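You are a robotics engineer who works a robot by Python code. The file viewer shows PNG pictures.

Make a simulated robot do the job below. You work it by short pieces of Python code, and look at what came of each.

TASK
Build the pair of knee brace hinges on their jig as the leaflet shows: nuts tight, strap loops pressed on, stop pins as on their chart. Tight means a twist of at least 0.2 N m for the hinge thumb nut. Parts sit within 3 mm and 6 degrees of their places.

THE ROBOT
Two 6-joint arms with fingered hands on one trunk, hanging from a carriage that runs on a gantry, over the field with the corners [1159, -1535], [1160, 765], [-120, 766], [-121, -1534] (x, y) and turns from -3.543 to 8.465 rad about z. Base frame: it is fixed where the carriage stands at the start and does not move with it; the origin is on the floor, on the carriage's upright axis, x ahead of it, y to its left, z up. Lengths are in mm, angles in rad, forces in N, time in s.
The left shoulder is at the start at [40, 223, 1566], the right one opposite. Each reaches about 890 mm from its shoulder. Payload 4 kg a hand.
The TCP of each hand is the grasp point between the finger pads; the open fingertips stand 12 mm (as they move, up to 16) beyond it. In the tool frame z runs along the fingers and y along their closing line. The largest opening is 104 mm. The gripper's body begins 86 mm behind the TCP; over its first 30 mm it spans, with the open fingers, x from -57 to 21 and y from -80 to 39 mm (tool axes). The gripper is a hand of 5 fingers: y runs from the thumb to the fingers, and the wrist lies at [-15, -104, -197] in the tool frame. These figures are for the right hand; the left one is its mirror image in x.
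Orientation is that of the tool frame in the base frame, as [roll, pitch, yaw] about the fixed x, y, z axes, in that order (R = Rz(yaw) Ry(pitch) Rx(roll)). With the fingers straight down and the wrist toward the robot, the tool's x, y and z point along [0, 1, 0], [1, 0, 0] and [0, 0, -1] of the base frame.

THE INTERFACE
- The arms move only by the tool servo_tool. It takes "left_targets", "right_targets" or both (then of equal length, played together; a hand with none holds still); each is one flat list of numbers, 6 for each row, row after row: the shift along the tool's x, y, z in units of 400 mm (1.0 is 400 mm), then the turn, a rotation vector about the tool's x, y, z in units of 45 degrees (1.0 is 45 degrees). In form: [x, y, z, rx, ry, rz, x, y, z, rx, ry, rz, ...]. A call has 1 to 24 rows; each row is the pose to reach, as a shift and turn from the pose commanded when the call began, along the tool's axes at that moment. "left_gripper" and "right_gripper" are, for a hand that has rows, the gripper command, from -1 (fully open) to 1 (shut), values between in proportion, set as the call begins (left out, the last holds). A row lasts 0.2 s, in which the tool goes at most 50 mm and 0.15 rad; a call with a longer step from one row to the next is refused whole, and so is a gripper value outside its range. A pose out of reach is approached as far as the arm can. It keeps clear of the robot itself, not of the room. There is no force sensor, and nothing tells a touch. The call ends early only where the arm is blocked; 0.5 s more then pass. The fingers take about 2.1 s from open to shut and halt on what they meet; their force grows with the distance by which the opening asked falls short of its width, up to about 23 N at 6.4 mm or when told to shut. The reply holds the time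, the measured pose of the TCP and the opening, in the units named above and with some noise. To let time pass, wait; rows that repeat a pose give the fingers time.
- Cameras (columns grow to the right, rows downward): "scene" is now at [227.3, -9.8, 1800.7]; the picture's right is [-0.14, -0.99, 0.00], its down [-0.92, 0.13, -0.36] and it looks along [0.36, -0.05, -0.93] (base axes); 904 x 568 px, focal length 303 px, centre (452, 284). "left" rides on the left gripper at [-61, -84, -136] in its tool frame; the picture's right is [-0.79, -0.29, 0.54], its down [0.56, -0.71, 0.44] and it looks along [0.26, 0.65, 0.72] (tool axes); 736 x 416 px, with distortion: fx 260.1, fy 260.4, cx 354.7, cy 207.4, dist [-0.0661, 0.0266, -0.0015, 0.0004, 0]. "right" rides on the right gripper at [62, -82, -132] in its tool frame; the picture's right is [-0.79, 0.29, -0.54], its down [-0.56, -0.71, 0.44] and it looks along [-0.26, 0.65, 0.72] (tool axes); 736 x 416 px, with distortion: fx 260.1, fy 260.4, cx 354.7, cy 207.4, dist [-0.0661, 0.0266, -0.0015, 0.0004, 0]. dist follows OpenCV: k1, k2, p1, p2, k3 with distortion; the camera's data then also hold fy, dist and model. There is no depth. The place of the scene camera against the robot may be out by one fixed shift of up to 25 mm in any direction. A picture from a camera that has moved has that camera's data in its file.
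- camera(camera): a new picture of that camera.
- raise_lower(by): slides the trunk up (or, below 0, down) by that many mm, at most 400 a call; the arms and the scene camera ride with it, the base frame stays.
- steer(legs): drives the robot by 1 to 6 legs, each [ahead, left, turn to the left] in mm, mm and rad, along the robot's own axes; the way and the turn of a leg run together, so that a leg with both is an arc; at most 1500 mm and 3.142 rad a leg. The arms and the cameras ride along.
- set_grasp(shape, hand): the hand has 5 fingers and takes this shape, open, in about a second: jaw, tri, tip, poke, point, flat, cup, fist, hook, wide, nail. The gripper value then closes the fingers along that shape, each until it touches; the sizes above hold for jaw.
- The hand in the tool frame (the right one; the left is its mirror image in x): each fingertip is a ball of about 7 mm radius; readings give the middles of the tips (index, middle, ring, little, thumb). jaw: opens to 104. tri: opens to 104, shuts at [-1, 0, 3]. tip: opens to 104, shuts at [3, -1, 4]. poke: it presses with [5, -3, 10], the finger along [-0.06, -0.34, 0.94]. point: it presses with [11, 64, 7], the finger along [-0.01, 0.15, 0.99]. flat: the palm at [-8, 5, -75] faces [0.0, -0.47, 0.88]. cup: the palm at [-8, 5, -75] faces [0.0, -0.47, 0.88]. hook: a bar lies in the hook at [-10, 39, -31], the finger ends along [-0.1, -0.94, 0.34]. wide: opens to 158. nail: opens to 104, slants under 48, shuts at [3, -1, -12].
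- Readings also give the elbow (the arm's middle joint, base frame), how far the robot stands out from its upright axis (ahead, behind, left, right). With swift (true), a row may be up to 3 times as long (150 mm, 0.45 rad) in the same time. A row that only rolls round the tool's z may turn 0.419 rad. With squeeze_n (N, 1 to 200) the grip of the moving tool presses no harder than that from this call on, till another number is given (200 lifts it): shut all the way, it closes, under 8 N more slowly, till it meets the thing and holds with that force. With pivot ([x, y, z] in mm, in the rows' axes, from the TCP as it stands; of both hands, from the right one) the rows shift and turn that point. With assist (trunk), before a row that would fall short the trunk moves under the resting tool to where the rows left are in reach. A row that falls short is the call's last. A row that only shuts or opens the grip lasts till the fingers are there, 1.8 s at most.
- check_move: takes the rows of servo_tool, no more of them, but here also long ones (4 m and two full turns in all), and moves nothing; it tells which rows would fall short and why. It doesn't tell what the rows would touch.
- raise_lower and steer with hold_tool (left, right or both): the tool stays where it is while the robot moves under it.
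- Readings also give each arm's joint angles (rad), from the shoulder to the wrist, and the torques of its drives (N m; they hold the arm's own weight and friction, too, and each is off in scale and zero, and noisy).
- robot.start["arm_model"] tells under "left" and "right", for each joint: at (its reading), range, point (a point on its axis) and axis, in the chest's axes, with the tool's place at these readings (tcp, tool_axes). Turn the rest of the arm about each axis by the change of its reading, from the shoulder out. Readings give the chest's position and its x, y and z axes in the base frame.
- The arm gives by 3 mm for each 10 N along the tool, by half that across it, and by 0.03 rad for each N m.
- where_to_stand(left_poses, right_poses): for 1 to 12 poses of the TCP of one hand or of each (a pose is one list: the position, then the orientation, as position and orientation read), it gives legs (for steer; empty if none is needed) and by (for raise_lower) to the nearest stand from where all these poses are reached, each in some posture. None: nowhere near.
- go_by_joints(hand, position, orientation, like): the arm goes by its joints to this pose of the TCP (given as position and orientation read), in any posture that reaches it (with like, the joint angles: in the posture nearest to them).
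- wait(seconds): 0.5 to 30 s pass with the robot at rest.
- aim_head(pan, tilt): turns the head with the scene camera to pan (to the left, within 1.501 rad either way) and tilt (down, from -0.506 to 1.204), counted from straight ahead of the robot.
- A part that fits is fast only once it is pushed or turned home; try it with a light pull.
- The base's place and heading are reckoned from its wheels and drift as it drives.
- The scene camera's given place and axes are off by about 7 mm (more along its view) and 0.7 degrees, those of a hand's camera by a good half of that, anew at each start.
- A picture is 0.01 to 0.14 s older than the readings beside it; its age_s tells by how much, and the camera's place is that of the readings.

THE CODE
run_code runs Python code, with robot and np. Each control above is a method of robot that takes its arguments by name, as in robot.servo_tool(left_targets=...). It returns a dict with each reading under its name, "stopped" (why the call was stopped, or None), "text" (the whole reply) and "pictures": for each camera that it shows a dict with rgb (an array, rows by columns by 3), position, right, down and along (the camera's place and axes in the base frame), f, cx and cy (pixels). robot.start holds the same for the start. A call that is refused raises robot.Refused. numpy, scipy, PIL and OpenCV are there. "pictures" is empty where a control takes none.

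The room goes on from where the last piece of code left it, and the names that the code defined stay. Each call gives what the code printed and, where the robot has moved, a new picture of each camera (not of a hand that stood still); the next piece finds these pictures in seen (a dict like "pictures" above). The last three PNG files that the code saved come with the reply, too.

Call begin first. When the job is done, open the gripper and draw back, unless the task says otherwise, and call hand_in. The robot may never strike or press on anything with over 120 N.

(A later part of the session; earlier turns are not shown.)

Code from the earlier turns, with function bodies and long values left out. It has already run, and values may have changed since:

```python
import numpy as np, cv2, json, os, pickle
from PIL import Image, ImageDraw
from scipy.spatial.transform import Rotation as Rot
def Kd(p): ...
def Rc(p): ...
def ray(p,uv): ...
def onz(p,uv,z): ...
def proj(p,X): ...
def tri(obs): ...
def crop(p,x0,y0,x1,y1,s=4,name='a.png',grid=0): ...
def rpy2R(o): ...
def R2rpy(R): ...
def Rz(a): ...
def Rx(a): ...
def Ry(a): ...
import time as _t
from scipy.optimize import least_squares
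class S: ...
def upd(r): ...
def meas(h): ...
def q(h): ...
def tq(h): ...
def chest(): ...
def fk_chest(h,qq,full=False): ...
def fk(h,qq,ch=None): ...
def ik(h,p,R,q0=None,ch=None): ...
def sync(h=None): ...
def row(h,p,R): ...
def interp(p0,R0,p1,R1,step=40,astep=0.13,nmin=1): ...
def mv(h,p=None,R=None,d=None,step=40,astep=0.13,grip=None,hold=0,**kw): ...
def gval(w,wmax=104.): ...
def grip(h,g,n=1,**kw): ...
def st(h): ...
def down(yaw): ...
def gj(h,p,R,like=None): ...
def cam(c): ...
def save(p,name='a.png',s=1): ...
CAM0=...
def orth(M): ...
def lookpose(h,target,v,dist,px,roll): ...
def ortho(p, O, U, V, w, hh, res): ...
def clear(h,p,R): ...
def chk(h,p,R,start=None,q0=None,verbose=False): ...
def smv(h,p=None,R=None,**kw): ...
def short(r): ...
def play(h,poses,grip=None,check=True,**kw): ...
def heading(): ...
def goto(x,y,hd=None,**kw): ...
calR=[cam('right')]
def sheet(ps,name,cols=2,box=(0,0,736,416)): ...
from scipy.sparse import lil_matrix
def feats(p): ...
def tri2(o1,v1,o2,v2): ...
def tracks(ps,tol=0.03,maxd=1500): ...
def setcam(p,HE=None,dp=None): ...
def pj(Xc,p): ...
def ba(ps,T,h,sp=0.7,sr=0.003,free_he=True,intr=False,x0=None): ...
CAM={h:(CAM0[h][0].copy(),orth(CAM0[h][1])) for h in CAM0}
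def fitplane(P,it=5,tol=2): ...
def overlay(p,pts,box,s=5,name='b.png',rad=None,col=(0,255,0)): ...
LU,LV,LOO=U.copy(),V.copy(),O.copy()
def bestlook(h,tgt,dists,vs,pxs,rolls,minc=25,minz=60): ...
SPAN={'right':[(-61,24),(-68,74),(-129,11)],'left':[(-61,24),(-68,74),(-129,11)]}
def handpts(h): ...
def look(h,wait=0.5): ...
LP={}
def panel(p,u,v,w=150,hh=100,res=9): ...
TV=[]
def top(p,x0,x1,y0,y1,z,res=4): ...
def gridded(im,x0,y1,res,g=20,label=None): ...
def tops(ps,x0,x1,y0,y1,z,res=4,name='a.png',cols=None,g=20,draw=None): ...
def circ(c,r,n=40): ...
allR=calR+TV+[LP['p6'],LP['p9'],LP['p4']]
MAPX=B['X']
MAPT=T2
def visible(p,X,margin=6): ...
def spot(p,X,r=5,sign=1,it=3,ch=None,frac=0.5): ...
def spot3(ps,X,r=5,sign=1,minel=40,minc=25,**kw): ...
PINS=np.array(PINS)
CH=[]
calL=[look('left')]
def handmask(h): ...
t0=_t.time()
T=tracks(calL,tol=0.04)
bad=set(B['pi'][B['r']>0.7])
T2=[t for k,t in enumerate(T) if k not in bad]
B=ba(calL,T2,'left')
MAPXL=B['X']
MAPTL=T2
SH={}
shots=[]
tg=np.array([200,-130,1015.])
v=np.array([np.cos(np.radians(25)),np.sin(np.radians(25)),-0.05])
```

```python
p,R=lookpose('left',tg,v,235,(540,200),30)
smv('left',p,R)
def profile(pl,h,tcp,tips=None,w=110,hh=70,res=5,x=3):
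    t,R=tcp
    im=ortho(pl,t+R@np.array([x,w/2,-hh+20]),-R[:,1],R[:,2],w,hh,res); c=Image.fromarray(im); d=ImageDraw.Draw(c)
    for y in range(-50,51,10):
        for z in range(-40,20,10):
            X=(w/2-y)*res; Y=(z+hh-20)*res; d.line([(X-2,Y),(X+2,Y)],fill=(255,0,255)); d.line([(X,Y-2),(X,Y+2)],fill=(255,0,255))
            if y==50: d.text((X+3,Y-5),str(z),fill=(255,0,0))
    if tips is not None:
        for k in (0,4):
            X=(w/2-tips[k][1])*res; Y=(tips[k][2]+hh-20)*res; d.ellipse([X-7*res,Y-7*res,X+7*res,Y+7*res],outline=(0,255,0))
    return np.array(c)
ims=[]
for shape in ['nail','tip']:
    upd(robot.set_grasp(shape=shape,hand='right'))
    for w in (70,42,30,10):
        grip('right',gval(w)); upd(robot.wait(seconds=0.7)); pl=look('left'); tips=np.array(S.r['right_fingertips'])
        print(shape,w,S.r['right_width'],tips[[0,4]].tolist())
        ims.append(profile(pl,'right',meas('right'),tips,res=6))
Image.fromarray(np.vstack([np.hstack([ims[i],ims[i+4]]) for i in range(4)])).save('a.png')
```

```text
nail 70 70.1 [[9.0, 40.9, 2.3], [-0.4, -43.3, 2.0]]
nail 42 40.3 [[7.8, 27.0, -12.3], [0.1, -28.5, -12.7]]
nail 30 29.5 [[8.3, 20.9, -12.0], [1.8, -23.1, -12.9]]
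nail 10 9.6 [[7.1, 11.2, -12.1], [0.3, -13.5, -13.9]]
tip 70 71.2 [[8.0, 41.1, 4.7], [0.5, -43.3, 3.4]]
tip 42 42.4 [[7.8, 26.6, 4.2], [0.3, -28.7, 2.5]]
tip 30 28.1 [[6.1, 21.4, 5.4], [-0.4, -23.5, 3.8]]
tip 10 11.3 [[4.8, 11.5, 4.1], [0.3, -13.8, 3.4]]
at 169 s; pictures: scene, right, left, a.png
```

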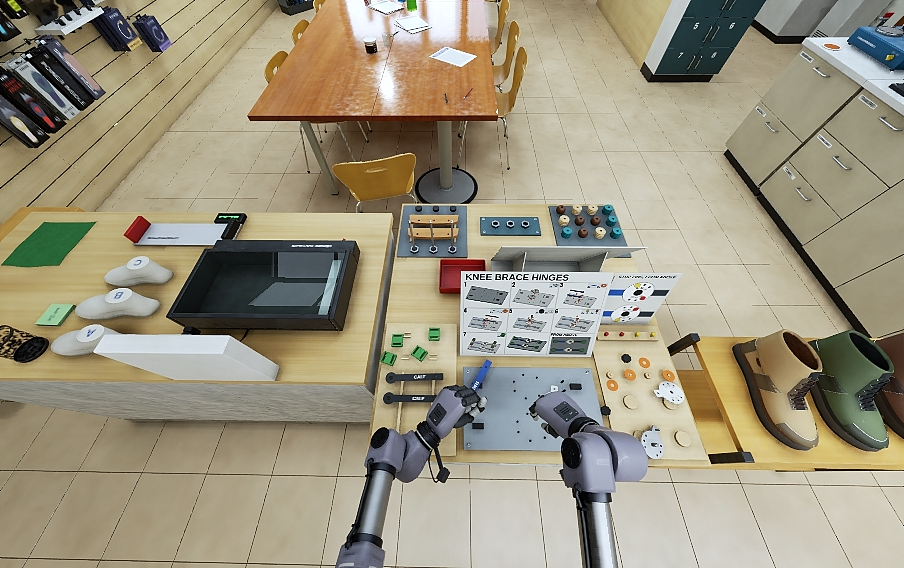

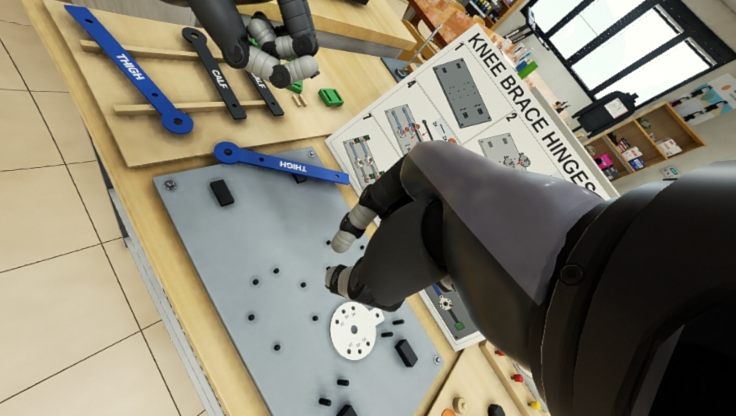

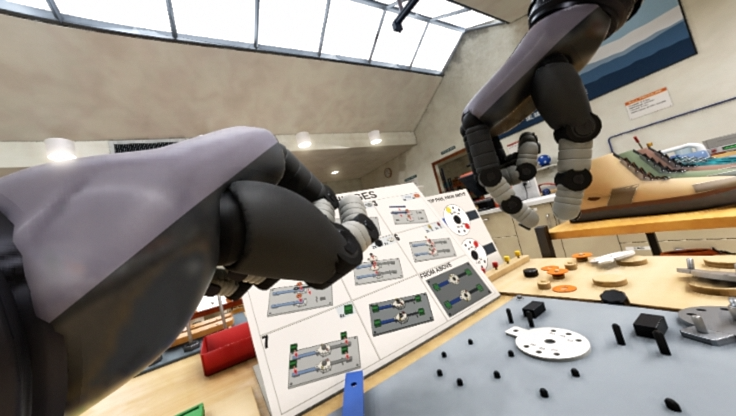

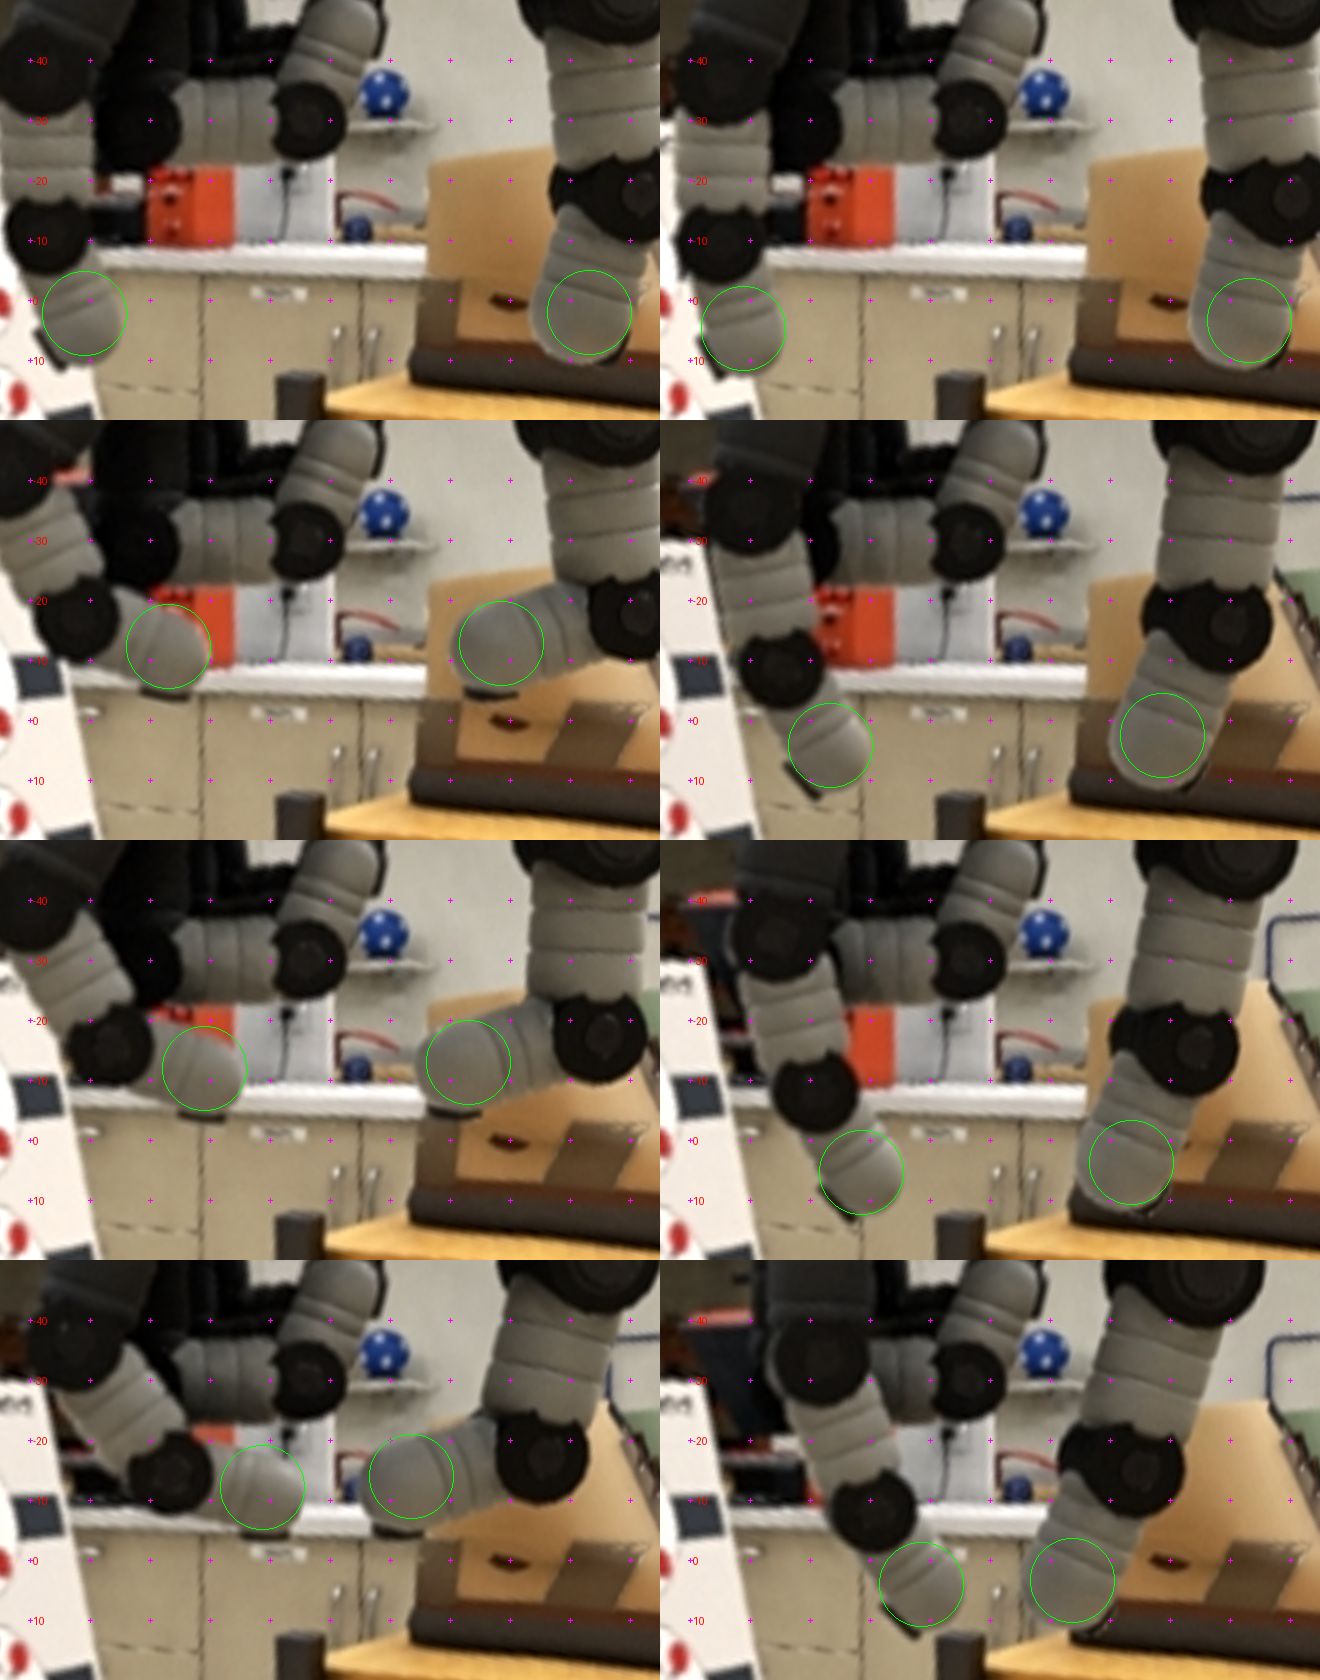

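```python
upd(robot.set_grasp(shape='fist',hand='right'))
smv('right',[420,-170,1100],down(95))
extraL=[look('left')]
for tgt,v,dist,px,roll in [((220,-20,900),(0.85,0.45,-0.35),330,(560,200),30),((220,-20,900),(0.85,0.45,-0.35),330,(560,200),65),((200,0,900),(0.8,0.35,-0.55),330,(560,230),0),((200,20,900),(0.75,0.45,-0.5),330,(600,150),-30),((200,20,900),(0.8,0.4,-0.6),360,(520,260),20)]:
    p,R=lookpose('left',np.array(tgt,float),v,dist,px,roll); c=clear('left',p,R); print(p,np.round(c),chk('left',p,R))
    if c[0]>30 and c[1]>30:
        try: smv('left',p,R); extraL.append(look('left'))
        except RuntimeError as e: print('skip')
smv('left',[-150,-150,1050],down(55))
extraR=[]
for tgt,v,dist,px,roll in [((220,-20,900),(-0.7,0.45,-0.55),330,(170,230),0),((220,0,900),(-0.8,0.5,-0.35),330,(170,200),-30),((220,0,900),(-0.8,0.5,-0.35),330,(170,200),-65),((220,20,920),(-0.75,0.6,-0.15),300,(170,200),-40),((220,20,900),(-0.6,0.55,-0.5),330,(150,150),30),((220,20,900),(-0.3,0.8,-0.5),340,(170,230),-30)]:
    p,R=lookpose('right',np.array(tgt,float),v,dist,px,roll); c=clear('right',p,R); print(p,np.round(c),chk('right',p,R))
    if c[0]>30 and c[1]>30:
        try: smv('right',p,R); extraR.append(look('right'))
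        except RuntimeError as e: print('skip')
sheet(extraL+extraR,'a.png',3)
```

```text
[ -3.22 -16.22 959.87] [104.  50.] (0.0, np.float64(0.11), np.float64(0.32), array([ 0.04, -0.06,  0.  ,  1.17,  1.68, -0.67, -1.68]))
[  22.32  -17.87 1019.76] [147. 101.] (0.0, np.float64(0.12), np.float64(0.32), array([-0.01, -0.08,  0.  ,  1.33,  1.7 , -0.87, -2.19]))
[-20.42  -2.55 956.12] [79. 51.] (0.0, np.float64(0.19), np.float64(0.24), array([ 0.06, -0.16,  0.  ,  1.28,  0.82, -0.64, -0.48]))
[-34.66 -71.28 907.93] [130.   7.] (0.0, np.float64(0.19), np.float64(0.16), array([-0.04, -0.24,  0.  ,  1.29,  0.25, -0.69,  0.25]))
[  -8.08   15.81 1015.31] [ 92. 104.] (0.0, np.float64(0.15), np.float64(0.26), array([ 0.08, -0.11,  0.  ,  1.39,  1.1 , -0.78, -0.9 ]))
[415.84 -42.98 958.7 ] [118.  54.] (0.0, np.float64(0.41), np.float64(0.48), array([ 0.07,  0.56,  0.  ,  1.02,  1.87, -0.79, -1.03]))
[423.03  -5.17 954.96] [93. 49.] (22.8, np.float64(0.34), np.float64(0.31), array([ 0.42,  0.53,  0.  ,  0.34,  2.16, -1.18, -2.  ]))
PATH NOT OK (22.8, np.float64(0.34), np.float64(0.31), array([ 0.42,  0.53,  0.  ,  0.34,  2.16, -1.18, -2.  ]))
skip
[ 398.01   -5.25 1012.04] [135.  98.] (3.4, np.float64(0.19), np.float64(0.3), array([ 0.46,  0.54,  0.  ,  0.34,  2.19, -1.46, -2.55]))
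PATH NOT OK (3.4, np.float64(0.19), np.float64(0.3), array([ 0.46,  0.54,  0.  ,  0.34,  2.19, -1.46, -2.55]))
skip
[399.47   6.89 962.44] [102.  41.] (37.4, np.float64(0.26), np.float64(0.27), array([ 0.38,  0.49,  0.  ,  0.31,  2.42, -1.27, -2.35]))
PATH NOT OK (37.4, np.float64(0.26), np.float64(0.27), array([ 0.38,  0.49,  0.  ,  0.31,  2.42, -1.27, -2.35]))
skip
[416.84 -95.95 909.25] [153.  13.] (0.0, np.float64(0.23), np.float64(0.87), array([-0.08,  0.47,  0.  ,  1.21,  1.2 , -0.65, -0.13]))
[ 349.03  -79.85 1039.32] [233. 137.] (2.5, np.float64(0.59), np.float64(0.0), array([-0.41,  0.57,  0.  ,  1.64,  2.86, -0.23, -2.59]))
PATH NOT OK (2.5, np.float64(0.59), np.float64(0.0), array([-0.41,  0.57,  0.  ,  1.64,  2.86, -0.23, -2.59]))
skip
at 184 s; pictures: scene, right, left
```

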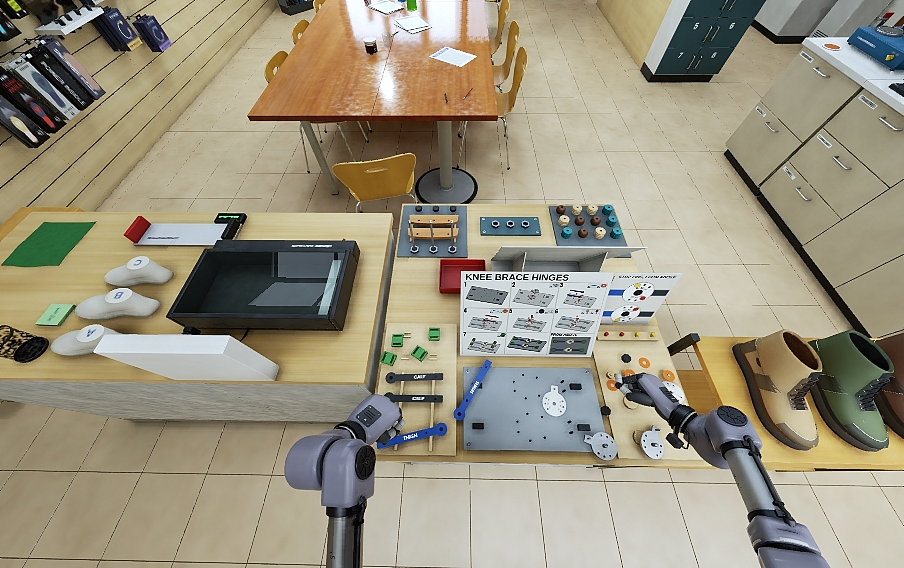

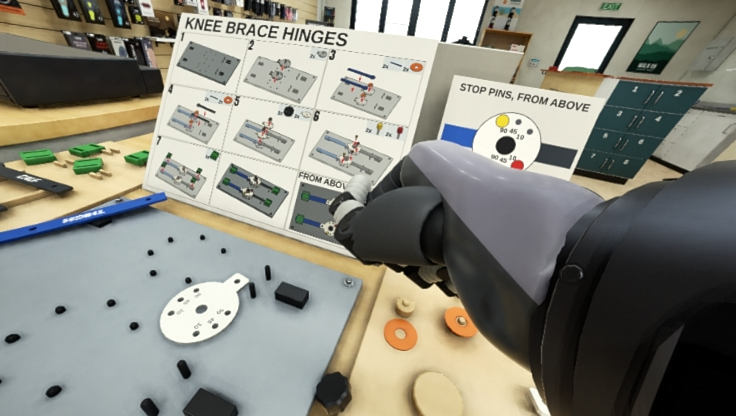

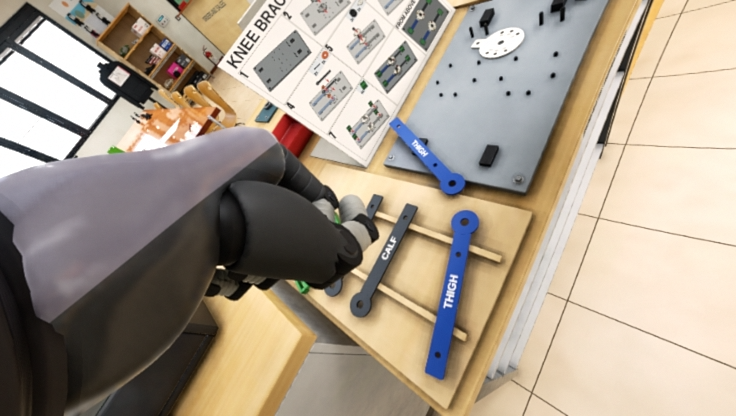

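```python
lib9=r'''
LRES=2.5
def leafimg(p):
    u,v=np.meshgrid((np.arange(int(480*LRES))+.5)/LRES,(np.arange(int(350*LRES))+.5)/LRES)
    X=LOO+u[...,None]*LU+v[...,None]*LV
    uv=proj(p,X.reshape(-1,3)).reshape(u.shape+(2,)).astype(np.float32)
    Xc=(X-p['position'])@Rc(p); ok=(Xc[...,2]>1)&(np.hypot(Xc[...,0],Xc[...,1])<1.75*Xc[...,2])
    g=cv2.cvtColor(p['rgb'],cv2.COLOR_RGB2GRAY).astype(np.float32)
    m=cv2.remap(cv2.erode(handmask(p['cam']),np.ones((5,5)),borderValue=0),uv[...,0],uv[...,1],cv2.INTER_NEAREST)*ok
    return cv2.remap(g,uv[...,0],uv[...,1],cv2.INTER_CUBIC), m>0
def leafobs(p,search=3,minncc=0.8):
    g,m=leafimg(p); g=cv2.GaussianBlur(g,(0,0),1.0); out=[]; s=int(search*LRES); hw=LHW
    for k,(x,y) in enumerate(LPT):
        if y-hw-s<0 or x-hw-s<0 or y+hw+s>=g.shape[0] or x+hw+s>=g.shape[1] or not m[y-hw:y+hw+1,x-hw:x+hw+1].all(): continue
        c=cv2.matchTemplate(g[y-hw-s:y+hw+s+1,x-hw-s:x+hw+s+1],LREF[y-hw:y+hw+1,x-hw:x+hw+1],cv2.TM_CCOEFF_NORMED)
        j,i=np.unravel_index(c.argmax(),c.shape)
        if c[j,i]<minncc or i in(0,2*s) or j in(0,2*s): continue
        A=c[j-1:j+2,i-1:i+2].astype(float); gx=(A[1,2]-A[1,0])/2; gy=(A[2,1]-A[0,1])/2
        H=np.array([[A[1,2]+A[1,0]-2*A[1,1],(A[2,2]+A[0,0]-A[0,2]-A[2,0])/4],[0,A[2,1]+A[0,1]-2*A[1,1]]]); H[1,0]=H[0,1]
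        if np.linalg.det(H)<=0: continue
        d=-np.linalg.solve(H,[gx,gy])
        if np.abs(d).max()>1: continue
        X=LOO+LU*(x+i-s+d[0]+.5)/LRES+LV*(y+j-s+d[1]+.5)/LRES
        out.append((k,proj(p,X)))
    return out
def blobobs(p,X,r,dmin,dmax,minc=35):
    # dark blob, measured in a plane square to the line of sight
    if not visible(p,X,14): return None
    X=np.array(X,float); res=6; v=X-p['position']; v/=np.linalg.norm(v); a=np.cross(v,[0,1.,0]); a/=np.linalg.norm(a); b=np.cross(v,a)
    for _ in range(3):
        g=ortho(p,X-a*r-b*r,a,b,2*r,2*r,res).astype(float).mean(2); n=g.shape[0]
        u=(np.arange(n)+.5)/res-r; U,V=np.meshgrid(u,u); rr=np.hypot(U,V)
        ring=g[(rr>r*.85)&(rr<r)]; bg=np.median(ring); lo=np.percentile(g[rr<r*.8],2)
        if bg-lo<minc: return None
        w=np.clip(((bg-g)/(bg-lo)-.4)/.3,0,1)*(rr<r)
        X=X+a*(w*U).sum()/w.sum()+b*(w*V).sum()/w.sum()
    d=2*np.sqrt(w.sum()/np.pi)/res
    if not dmin<d<dmax or np.percentile(ring,3)<bg-.4*(bg-lo) or np.percentile(ring,97)>bg+.5*(bg-lo): return None
    return proj(p,X)
def pinobs(p,idx=None):
    out=[]
    for k,X in enumerate(JP):
        if idx is not None and k not in idx: continue
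        o=blobobs(p,X,7,4.3,8) if k<12 else blobobs(p,X,13,5,12.5)
        if o is not None: out.append((k,o))
    return out
def ba2(ps,T,sp=0.55,sr=0.0012):
    n=len(ps); X0=np.array([tri([(ps[i],uv) for i,uv in t])[0] for t in T])
    ci=np.array([i for t in T for i,uv in t]); pi=np.array([k for k,t in enumerate(T) for _ in t]); UV=np.array([uv for t in T for i,uv in t])
    t0=np.array([p['tcp'][0] for p in ps]); R0=np.array([p['tcp'][1] for p in ps]); hi=np.array([int(p['cam']=='left') for p in ps])
    cp0=np.array([CAM['right'][0],CAM['left'][0]]); cR0=np.array([CAM['right'][1],CAM['left'][1]]); NG=12
    def he(x):
        G=x[:12].reshape(2,6); return cp0+G[:,:3],Rot.from_rotvec(G[:,3:]/300).as_matrix()@cR0
    def f(x):
        cp,cR=he(x); D=x[NG:NG+6*n].reshape(n,6); X=x[NG+6*n:].reshape(-1,3)
        R=Rot.from_rotvec(D[:,3:]/300).as_matrix()@R0; o=t0+D[:,:3]+np.einsum('nij,nj->ni',R,cp[hi]); M=R@cR[hi]
        r=(pj(np.einsum('ni,nij->nj',X[pi]-o[ci],M[ci]),ps[0])-UV).ravel()/0.25
        r=r/np.sqrt(np.sqrt(1+r*r/4))
        return np.r_[r,(D[:,:3]/sp).ravel(),(D[:,3:]/300/sr).ravel(),x[:12]/20]
    x=np.r_[np.zeros(NG+6*n),X0.ravel()]
    m=len(ci); A=lil_matrix((2*m+6*n+NG,len(x)),dtype=int)
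    for k in range(2):
        rr=2*np.arange(m)+k
        for j in range(NG): A[rr,j]=1
        for j in range(6): A[rr,NG+6*ci+j]=1
        for j in range(3): A[rr,NG+6*n+3*pi+j]=1
    for i in range(n):
        for j in range(3): A[2*m+3*i+j,NG+6*i+j]=1; A[2*m+3*n+3*i+j,NG+6*i+3+j]=1
    for j in range(NG): A[2*m+6*n+j,j]=1
    from scipy.optimize._numdiff import approx_derivative,group_columns
    from scipy.sparse.linalg import spsolve
    import scipy.sparse as sps
    A=A.tocsr(); G=group_columns(A); lam=1e-6; c=(f(x)**2).sum()
    for it in range(20):
        J=approx_derivative(f,x,method='2-point',abs_step=1e-4,sparsity=(A,G)).tocsc(); H=(J.T@J).tocsc(); g=J.T@f(x)
        for _ in range(6):
            dx=-spsolve(H+lam*sps.diags(H.diagonal()),g); c2=(f(x+dx)**2).sum()
            if c2<c: break
            lam*=10
        if c2>=c: break
        x=x+dx; lam=max(lam/10,1e-10); done=c-c2<1e-2; c=c2
        if done: break
    sd=np.sqrt(np.diag(np.linalg.inv(H.toarray()))[:12])
    r=np.linalg.norm(f(x)[:2*m].reshape(-1,2),axis=1)*.25
    D=x[NG:NG+6*n].reshape(n,6).copy(); D[:,3:]/=300; cp,cR=he(x)
    return dict(he={'right':(cp[0],cR[0]),'left':(cp[1],cR[1])},g=x[:NG],sd=sd,D=D,X=x[NG+6*n:].reshape(-1,3),r=r,pi=pi,ci=ci)
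'''
open('lib9.py','w').write(lib9); exec(lib9)
X=MAPX; sel=(X[:,0]>40)&(X[:,0]<430)&(X[:,1]>70)&(X[:,1]<260)&(X[:,2]>890)
Lc,Ln,e,k=fitplane(X[sel],tol=1); print(Lc,Ln,e,k); LO=Lc.copy()
LU=np.cross([0,0,1],Ln); LU/=np.linalg.norm(LU); LV=np.cross(LU,Ln); LOO=LOO-Ln*((LOO-Lc)@Ln)
acc=0;ws=0
for p in [calR[1],calR[2],calR[3],calR[10],calR[5]]:
    g,m=leafimg(p); w=cv2.GaussianBlur(cv2.erode(m.astype(np.float32),np.ones((41,41))),(0,0),8)*m+1e-6*m
    g=g/np.percentile(g[m],80)*220
    acc=acc+g*w; ws=ws+w
LREF=cv2.GaussianBlur((acc/(ws+1e-12)).astype(np.float32),(0,0),1.0); LHW=24
mm=np.zeros(LREF.shape,np.uint8); mm[int(55*LRES):int(332*LRES),int(42*LRES):int(434*LRES)]=1; mm&=(cv2.erode((ws>0.2).astype(np.uint8),np.ones((50,50))))
LPT=cv2.goodFeaturesToTrack(cv2.GaussianBlur(LREF,(0,0),2),150,0.02,30,mask=mm,blockSize=21).reshape(-1,2).astype(int); print(len(LPT))
JP=np.vstack([PINS,[[320.4,.8,861],[320.4,-26.36,861],[320.46,-111.04,861.1],[320.45,-138.2,861.1]]])
ALL=allR+[LP['p2'],LP['p3'],LP['p5']]+extraR+calL+extraL
obs={}
for i,p in enumerate(ALL):
    setcam(p,dp=p.get('dp')); a=leafobs(p,4); b=pinobs(p); print((len(a),len(b)),end=' ')
    for k,uv in a: obs.setdefault(('L',k),[]).append((i,uv))
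    for k,uv in b: obs.setdefault(('P',k),[]).append((i,uv))
keys=[k for k in obs if len(obs[k])>=3]; TT=[obs[k] for k in keys]
nR=len(allR)+3+len(extraR)
ex=[t for t,X in zip(MAPT,MAPX) if X[2]<880 and len(t)>=3][:150]+[[(i+nR,uv) for i,uv in t] for t,X in zip(MAPTL,MAPXL) if X[2]<880][:200]
B=ba2(ALL,TT+ex); print(); print(B['g'],B['sd'],np.median(B['r'])); print(np.std(B['D'][:,:3],0),np.degrees(np.std(B['D'][:,3:],0)))
print(B['D'][:nR].mean(0),B['D'][nR:].mean(0))
```

```text
[259.26 165.18 987.84] [ 0.   -0.87  0.5 ] 0.41648139042985294 1017
150
(111, 16) (111, 15) (120, 4) (136, 4) (97, 16) (58, 13) (65, 13) (73, 9) (11, 12) (7, 5) (100, 16) (0, 0) (0, 0) (0, 2) (31, 11) (40, 15) (39, 13) (31, 0) (46, 1) (62, 2) (58, 0) (30, 0) (49, 0) (125, 12) (40, 0) (24, 0) (41, 0) (59, 5) (10, 0) (0, 0) (0, 0) (10, 4) (94, 13) (117, 13) (144, 12) (54, 9) (125, 9) (89, 8) (135, 9) (127, 9) 
[ 0.97 -0.31 -0.06  0.16  0.03  0.42 -0.27 -0.14 -0.11 -0.49 -0.15 -0.43] [0.28 0.26 0.31 0.16 0.16 0.16 0.32 0.31 0.32 0.18 0.16 0.17] 0.07051518306848864
[0.58 0.5  0.52] [0.04 0.05 0.05]
[-0.04 -0.03 -0.01 -0.   -0.    0.  ] [ 0.06  0.05  0.02  0.    0.   -0.  ]
at 184 s; pictures: none, as the robot has not moved
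```

```python
CAM.update(B['he']); CAM0.update(B['he'])
for p,d in zip(ALL,B['D']): setcam(p,dp=d); p['dp']=d
LM={k:B['X'][i] for i,k in enumerate(keys)}
JP=np.array([LM[('P',k)] for k in range(16)]); print(JP)
lib10=r'''
# W = the map's frame. S.WB=(R,t): X_W = R X_base + t
def b2w(p,R=None):
    A,t=S.WB; return A@p+t if R is None else (A@p+t,A@R)
def w2b(p,R=None):
    A,t=S.WB; p=np.array(p,float); return A.T@(p-t) if R is None else (A.T@(p-t),A.T@R)
def wlook(h,wait=0.5,loc=True,search=4,verbose=False):
    if wait: upd(robot.wait(seconds=wait))
    p=cam(h); p['tcpb']=p['tcp']; p['tcp']=b2w(*p['tcpb']); p['cmdw']=b2w(*p['cmd']); setcam(p); p['dp']=np.zeros(6)
    if loc: locate(p,search=search,verbose=verbose)
    p['tw']=(p['tcp'][0]+p['dp'][:3],Rot.from_rotvec(p['dp'][3:]).as_matrix()@p['tcp'][1])
    return p
def locate(p,search=4,sp=0.6,sr=0.001,verbose=False):
    for it in range(2):
        ob=[(('L',k),uv) for k,uv in leafobs(p,search if it==0 else 2) if ('L',k) in LM]
        if it or search<=5: ob+=[(('P',k),uv) for k,uv in pinobs(p,S.freepins)]
        if len(ob)<2: p['nlm']=0; return False
        X=np.array([LM[k] for k,uv in ob]); UV=np.array([uv for k,uv in ob]); w=np.array([0.25 if k[0]=='L' else 0.15 for k,uv in ob])[:,None]
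        def f(x):
            setcam(p,dp=np.r_[x[:3],x[3:]/300]); r=((proj(p,X)-UV)/w).ravel(); r=r/np.sqrt(np.sqrt(1+r*r/4))
            return np.r_[r,x[:3]/sp,x[3:]/300/sr]
        s=least_squares(f,np.r_[p['dp'][:3],p['dp'][3:]*300]); f(s.x); p['dp']=np.r_[s.x[:3],s.x[3:]/300]
    e=np.linalg.norm(proj(p,X)-UV,axis=1); p['nlm']=len(ob); p['lmerr']=float(np.median(e))
    if verbose: print('loc',p['cam'],'#%d'%p['id'],'n',len(ob),'pins',sum(k[0]=='P' for k,u in ob),'med',round(p['lmerr'],2),'dp',p['dp'][:3],np.degrees(p['dp'][3:]))
    return True
def wcmd(h): return b2w(*S.cmd[h])
def wmeas(h): return b2w(*meas(h))
def wmv(h,p=None,R=None,d=None,**kw):
    p0,R0=wcmd(h); p=p0 if p is None else np.array(p,float); R=R0 if R is None else R
    if d is not None: p=p+np.array(d,float)
    pb,Rb=w2b(p,R)
    if np.linalg.norm(p-p0)<15 and np.linalg.norm(R-R0)<0.1: return mv(h,pb,Rb,**kw)
    return smv(h,pb,Rb,**kw)
def side(p,X,w=60,hh=50,res=10,below=15):
    # picture of the upright plane through X that faces the camera
    v=np.array(X,float)-p['position']; v[2]=0; v/=np.linalg.norm(v); a=np.array([v[1],-v[0],0])
    im=ortho(p,np.array(X)-a*w/2+[0,0,hh-below],a,[0,0,-1],w,hh,res); c=Image.fromarray(im); d=ImageDraw.Draw(c)
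    for z in range(int(np.ceil((X[2]-below)/5)*5),int(X[2]+hh-below)+1,5):
        Y=(X[2]+hh-below-z)*res; d.text((1,Y-5),str(z),fill=(255,0,0))
        for u in range(-int(w/2/5)*5,int(w/2)+1,5): XX=(u+w/2)*res; d.line([(XX-2,Y),(XX+2,Y)],fill=(255,0,255) if u else (0,255,0)); d.line([(XX,Y-2),(XX,Y+2)],fill=(255,0,255) if u else (0,255,0))
    d.text((30,2),'#%d el %.0f'%(p['id'],np.degrees(np.arcsin(-(np.array(X)-p['position'])[2]/np.linalg.norm(np.array(X)-p['position'])))),fill=(0,0,255))
    return np.array(c)
def hcat(ims,name='a.png',cols=None):
    ims=[np.array(i) for i in ims]; cols=cols or len(ims)
    while len(ims)%cols: ims.append(ims[0]*0)
    Image.fromarray(np.vstack([np.hstack(ims[i:i+cols]) for i in range(0,len(ims),cols)])).save(name)
'''
open('lib10.py','w').write(lib10); exec(lib10)
S.WB=(np.eye(3),np.zeros(3)); S.freepins=list(range(16))
pickle.dump(dict(CAM=CAM,LM=LM,JP=JP,LREF=LREF,LPT=LPT,L=(LOO,LU,LV,Ln,LO)),open('map.pkl','wb'))
# plate model from the flat cover
CH=np.array([spot3(calR+TV,X,4.5,minel=50)[0] for X in CH]); cc=spot3(calR+TV,(287.6,-62,856),8,minel=50)[0]; print(CH,cc)
ang=np.degrees(np.arctan2(*(CH-cc)[:,1::-1].T)); print(np.hypot(*(CH-cc)[:,:2].T),(ang-ang[0])%360-180)
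A1=np.array([spot3(calR+TV,(*xy,858),4.5,minel=45)[0] for xy in [(403,-144),(418,-148),(428.4,-159.6),(385.4,-187.4),(399,-195)]]); print(A1)
s=least_squares(lambda c:np.hypot(*(A1[:,:2]-c).T)-26,[402,-170]); cA=np.r_[s.x,858]; print(cA,s.fun)
hcat([side(p,cA,70,60,8) for p in [TV[1],TV[4],extraL[0],calR[7],calR[8],TV[3]]],'a.png',3)
```

```text
[[ 174.88    0.25  853.46]
 [ 174.85  -26.76  853.43]
 [ 205.53   21.36  853.52]
 [ 205.44  -47.93  853.42]
 [ 246.33   13.17  853.55]
 [ 246.34  -39.89  853.52]
 [ 174.72 -111.71  853.25]
 [ 174.74 -138.68  853.2 ]
 [ 205.42  -90.58  853.34]
 [ 205.3  -159.85  853.12]
 [ 246.23  -98.77  853.44]
 [ 246.16 -151.77  853.3 ]
 [ 319.74    0.27  860.6 ]
 [ 319.59  -26.99  860.89]
 [ 319.57 -111.68  860.61]
 [ 319.47 -138.76  860.48]]
[[294.26 -20.13 855.58]
 [265.51 -47.55 855.72]
 [260.77 -62.37 855.54]
 [265.48 -77.32 855.67]
 [311.85 -55.71 855.67]
 [311.14 -71.38 855.69]
 [301.65 -83.77 855.72]] [286.83 -62.54 856.04]
[43.06 26.07 26.06 25.97 25.94 25.87 25.89] [-180.   -115.18  -80.46  -45.38  115.21   79.94   44.86]
[[ 402.33 -144.51  857.73]
 [ 417.4  -148.52  857.92]
 [ 427.5  -160.4   857.94]
 [ 384.46 -188.08  857.32]
 [ 398.06 -195.84  857.35]]
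[ 403.53 -170.46  858.  ] [-0.02 -0.04 -0.01 -0.03 -0.04]
at 184 s; pictures: a.png
```

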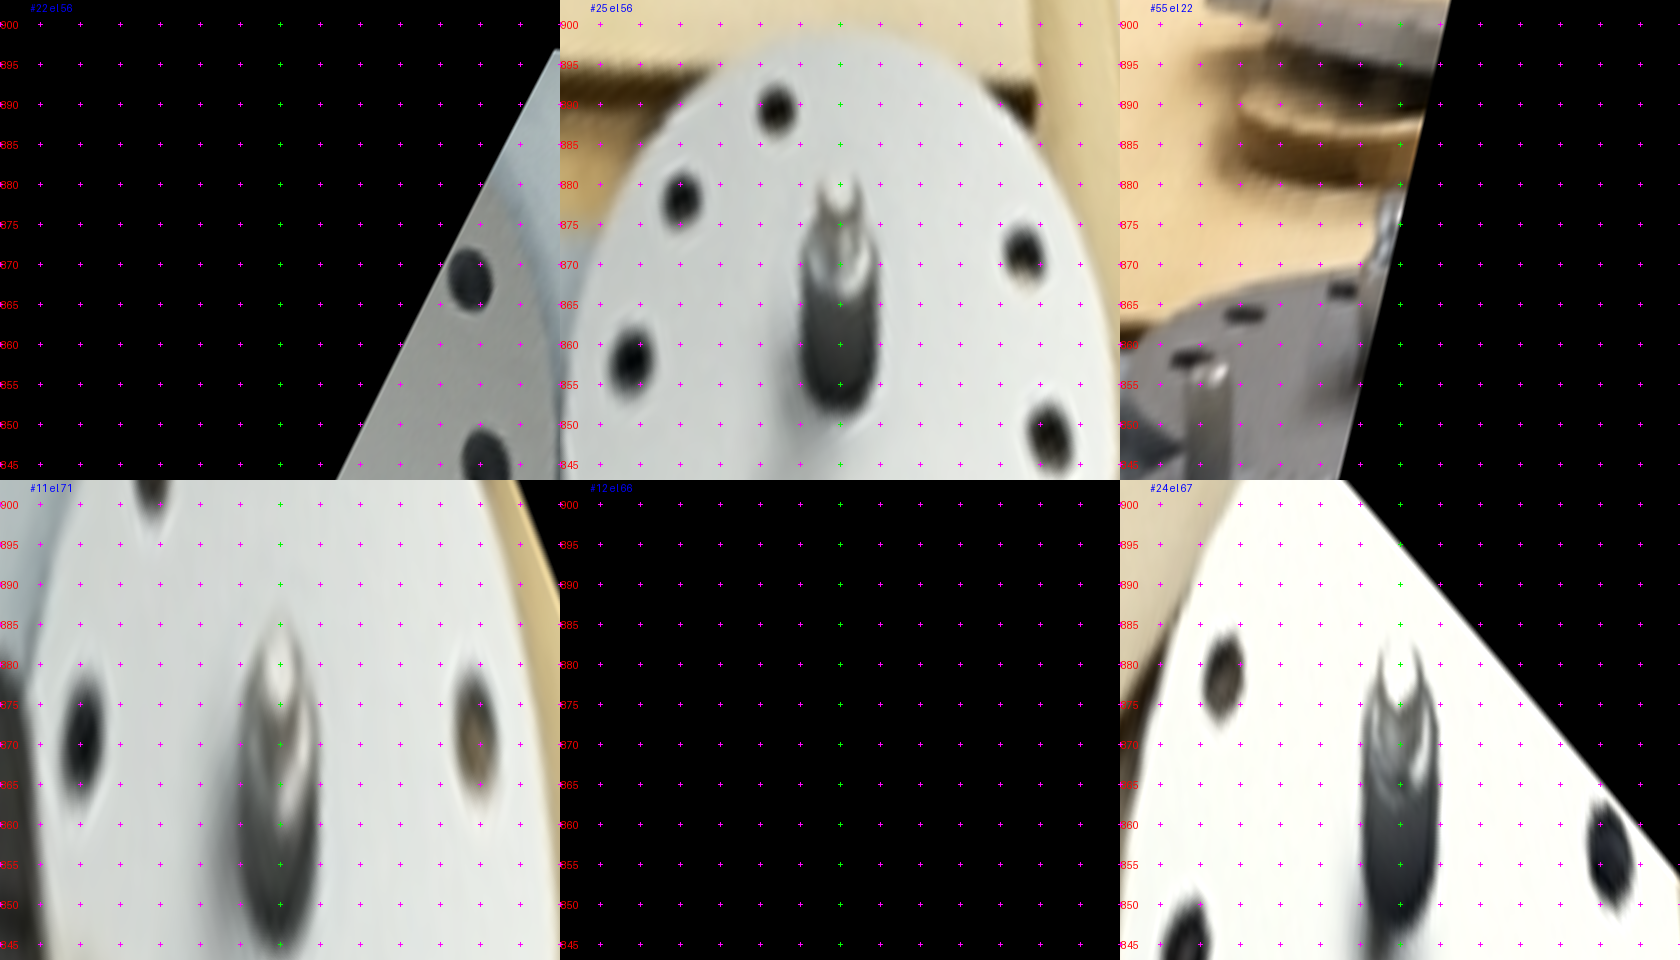

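```python
NEST={'far':np.array([219.83,-13.3]),'near':np.array([219.7,-125.23])}
def chfor(x,y,z,hd): return np.array([x,y,z],float),Rz(hd)
def yawrange(h,P,ch,j2min=-0.15,start=None):
    ok=[]; s=1 if h=='right' else -1
    hd=np.degrees(np.arctan2(ch[1][1,0],ch[1][0,0]))
    for dirn in (1,-1):
        qq=np.array([0,0.1,0,1.6,0.1,-1.1,0.]); 
        for k in range(0,20):
            yaw=hd+s*20+dirn*k*10
            qq,e=ik(h,np.array(P,float),down(yaw),qq,ch)
            if e<.5 and qq[1]>j2min and qq[3]>0.45 and qq[5]<-0.25: ok.append(int(round(yaw)))
    ok=sorted(set(ok)); out=[]
    for a in ok:
        if out and a-out[-1][1]<=10: out[-1][1]=a
        else: out.append([a,a])
    return out
for ch in [chfor(27,-501,1567,90),chfor(27,-501,1467,90),chfor(27,-440,1500,90)]:
    print(ch[0])
    for n,P in dict(far=(220,-13,870),near=(220,-125,870),A=(403,-170,870),B=(535,-164,870),cov1=(290,-40,860),cov2=(638,-25,865),w=(473,-4,850),w2=(592,66,850),nut=(536,70,860),pin=(480,145,880),pin4=(640,145,880)).items():
        print('  ',n,yawrange('right',P,ch))
```

```text
[  27. -501. 1567.]
   far [[90, 160]]
   near [[100, 230]]
   A [[-80, 220]]
   B [[-40, 130]]
   cov1 [[20, 160]]
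   cov2 []
   w []
   w2 []
   nut []
   pin []
   pin4 []
[  27. -501. 1467.]
   far [[100, 210]]
   near [[110, 230]]
   A [[-70, 230]]
   B [[-80, 240]]
   cov1 [[60, 220]]
   cov2 []
   w [[-10, 140]]
   w2 []
   nut []
   pin []
   pin4 []
[  27. -440. 1500.]
   far [[110, 250]]
   near [[110, 250]]
   A [[-80, 250]]
   B [[-80, 240]]
   cov1 [[-70, -60], [60, 260]]
   cov2 []
   w [[-30, 150]]
   w2 []
   nut []
   pin []
   pin4 []
at 184 s; pictures: none, as the robot has not moved
```

```python
wmv('right',[400,-150,1020],down(110))
upd(robot.set_grasp(shape='tri',hand='right')); SPAN['right']=[(-58,24),(-68,74),(-129,13)]
tg=np.array([220,-90,870.])
best=[]
for az in (5,20,35):
  for el in (15,25):
    v=np.array([np.cos(np.radians(az))*np.cos(np.radians(el)),np.sin(np.radians(az))*np.cos(np.radians(el)),-np.sin(np.radians(el))])
    for px in [(600,200),(560,280)]:
      for roll in (20,50,80):
        p,R=lookpose('left',tg,v,240,px,roll); c=clear('left',p,R); qq,e=ik('left',p,R,[0,-0.1,0,1.3,1.6,-0.8,-1.5])
        Xl=p+handpts('left')@R.T
        if e<.5 and qq[1]>-0.15 and c[1]>15: print(az,el,px,roll,p,np.round(c),qq,round(Xl[:,0].max()))
```

```text
at 187 s; pictures: scene, right
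```

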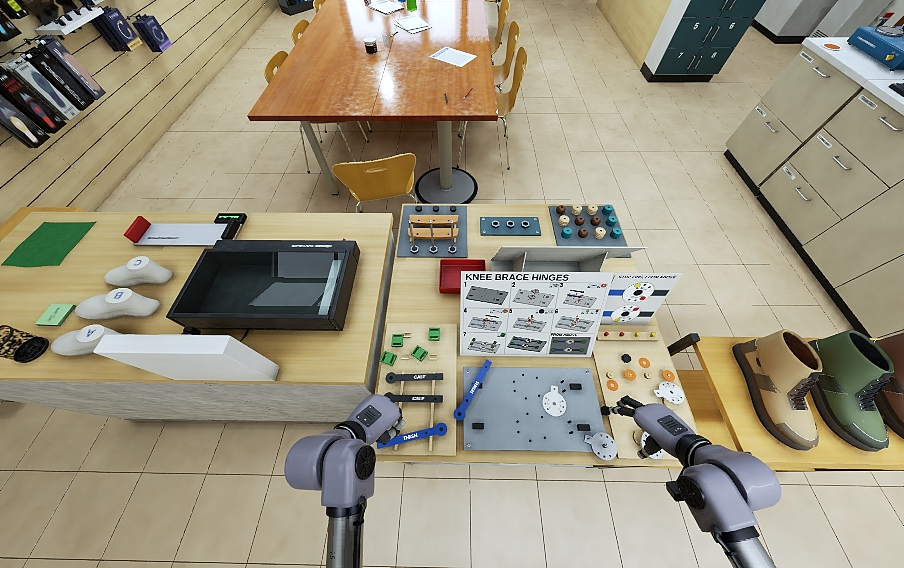

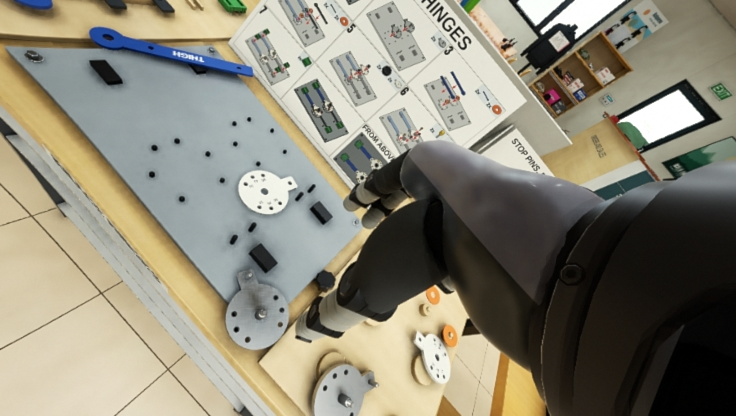

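```python
lib11=r'''
from scipy.optimize import minimize
def armpts(h,qq):
    c,C=chest(); p,R,pts,_=fk_chest(h,qq,True); return b2w(c+C@p,C@R)+(np.array([b2w(c+C@x) for x in pts]),)
def observer(h,tg,elmax=25,elmin=10,az=None,j2=-0.14,zmin=892,keep=90,q0=None,maxoff=48,seeds=4):
    tg=np.array(tg,float); idx=[0,1,3,4,5,6]; s=1 if h=='left' else -1; cp,cR=CAM[h]; HP=handpts(h)
    def ev(x):
        qq=np.zeros(7); qq[idx]=x; p,R,pts=armpts(h,qq); o=p+R@cp; v=tg-o; d=np.linalg.norm(v); c=(R@cR).T@v/d
        X=p+HP@R.T; u=354.7+260*c[0]/max(c[2],.05); w=207+260*c[1]/max(c[2],.05)
        return qq,p,R,d,c,X,u,w,v/d,pts
    def cost(x):
        qq,p,R,d,c,X,u,w,v,pts=ev(x); el=np.degrees(np.arcsin(-v[2])); pen=0; r=lambda a:max(a,0)**2
        pen+=r(el-elmax)*4+r(elmin-el)*4+r(zmin-X[:,2].min())+r(35-((X-LO)@Ln).min())+r(zmin+70-pts[3:,2].min())
        pen+=r((470-u) if h=='left' else (u-240))*.2+r(abs(w-207)-110)*.2+r(np.degrees(np.arccos(c[2]))-maxoff)*4
        pen+=r(keep-np.hypot(*(X[:,:2]-tg[:2]).T).min())
        if az is not None: pen+=r(abs((np.degrees(np.arctan2(v[1],v[0]))-az[0]+180)%360-180)-az[1])*2
        return d*max(c[2],.5)**1.0+pen
    bd=[(-0.6,1.5),(j2,1.2),(0.5,2.3),(-2.5,2.5),(-1.8,-0.35),(-2.7,2.7)]; best=None
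    for x0 in ([np.array(q0)[idx]] if q0 is not None else [])+[[0,-.1,1.3,1.6,-.8,-1.5],[0,-.1,1.3,1.,-.8,-.6],[0,-.1,1.5,1.9,-1,-2.2],[0,-.1,1.6,.6,-1.2,-.6]][:seeds]:
        r=minimize(cost,x0,bounds=bd,method='L-BFGS-B',options=dict(maxiter=80))
        if best is None or r.fun<best.fun: best=r
    qq,p,R,d,c,X,u,w,v,pts=ev(best.x)
    print('observer',h,'p',p,'d %.0f px %.0f %.0f el %.0f az %.0f cost %.0f zmin %.0f'%(d,u,w,np.degrees(np.arcsin(-v[2])),np.degrees(np.arctan2(v[1],v[0])),best.fun,X[:,2].min()),'x range',X[:,0].min().round(),X[:,0].max().round(),'q',qq)
    return p,R
'''
open('lib11.py','w').write(lib11); exec(lib11)
t0=_t.time(); oL=observer('left',(220,-90,870)); print(_t.time()-t0, chk('left',*oL))
```

```text
observer left p [ 72.17 -14.95 921.67] d 218 px 645 166 el 21 az 25 cost 145 zmin 892 x range -161.0 106.0 q [ 0.27 -0.14  0.    0.5   2.3  -0.78 -2.7 ]
2.827141761779785 (0.0, np.float64(0.64), np.float64(0.15), array([ 0.27, -0.14,  0.  ,  0.5 ,  2.3 , -0.78, -2.7 ]))
at 187 s; pictures: none, as the robot has not moved
```

```python
lib12=r'''
def leafclear(h,p,R):
    X=p+handpts(h)@R.T; k=(X[:,0]>-30)&(X[:,0]<680)&(X[:,2]<1150)
    if not k.any(): return 999
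    d=(X[k]-LO)@Ln; d=d+np.where(X[k,0]>470,S.chartoff,0)
    return d.min()
def wmv(h,p=None,R=None,d=None,lc=15,zmin=None,**kw):
    p0,R0=wcmd(h); p=p0 if p is None else np.array(p,float); R=R0 if R is None else R
    if d is not None: p=p+np.array(d,float)
    for pp,RR in interp(p0,R0,p,R):
        c=leafclear(h,pp,RR)
        if c<lc: raise RuntimeError('leaflet clearance %.0f'%c)
        if zmin is not None and (pp+handpts(h)@RR.T)[:,2].min()<zmin: raise RuntimeError('z clearance')
    pb,Rb=w2b(p,R)
    if np.linalg.norm(p-p0)<15 and np.linalg.norm(R-R0)<0.1: return mv(h,pb,Rb,**kw)
    return smv(h,pb,Rb,**kw)
'''
open('lib12.py','w').write(lib12); exec(lib12); S.chartoff=0
lib11=lib11.replace('(0.5,2.3),(-2.5,2.5),(-1.8,-0.35),(-2.7,2.7)','(0.85,2.3),(-2.3,2.3),(-1.8,-0.4),(-2.5,2.5)'); open('lib11.py','w').write(lib11); exec(lib11)
oL=observer('left',(220,-90,870),zmin=903,maxoff=45)
wmv('left',oL[0]+[-30,0,50],oL[1],zmin=900); wmv('left',*oL,zmin=895)
grip('right',gval(26))
wmv('right',[240,-125,930],down(122)); wmv('right',[220,-125,900],down(122))
ims=[]
for w in (26,10):
    grip('right',gval(w)); upd(robot.wait(seconds=0.5)); pl=wlook('left',verbose=True); pr=wlook('right',0,verbose=True); tips=np.array(S.r['right_fingertips']); print(S.r['right_width'],tips[[0,1,4]])
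    ims.append(profile(pl,'right',pr['tw'],tips,res=6))
st('right'); st('left')
hcat(ims,'a.png')
hcat([side(pl,np.r_[JP[k][:2],851.5],30,30,16,8) for k in (6,7,9,15)],'b.png',2)
```

```text
observer left p [ 61.26 -33.81 934.39] d 241 px 618 179 el 21 az 27 cost 170 zmin 903 x range -177.0 95.0 q [ 0.09 -0.14  0.    0.85  2.11 -0.72 -2.5 ]
left hand would fall short: row 2, 3, 4, 5, 6, 7 (row 2: the arm would meet the robot's body; short by 31.0 mm and 0.122 rad; another posture of the arm reaches the last pose; with assist the robot looks for a place from which the rows are in reach)
left fingertips at the last pose, as now bent (base frame): [[11.0, -76.0, 1019.0], [-4.0, -67.0, 1018.0], [-19.0, -61.0, 1020.0], [-35.0, -55.0, 1022.0], [47.0, -48.0, 1010.0]]
Traceback (most recent call last):
  File "code35", line 22, in <module>
    wmv('left',oL[0]+[-30,0,50],oL[1],zmin=900); wmv('left',*oL,zmin=895)
    ~~~^^^^^^^^^^^^^^^^^^^^^^^^^^^^^^^^^^^^^^^^
RuntimeError: would fall short
at 187 s; pictures: scene, right
```

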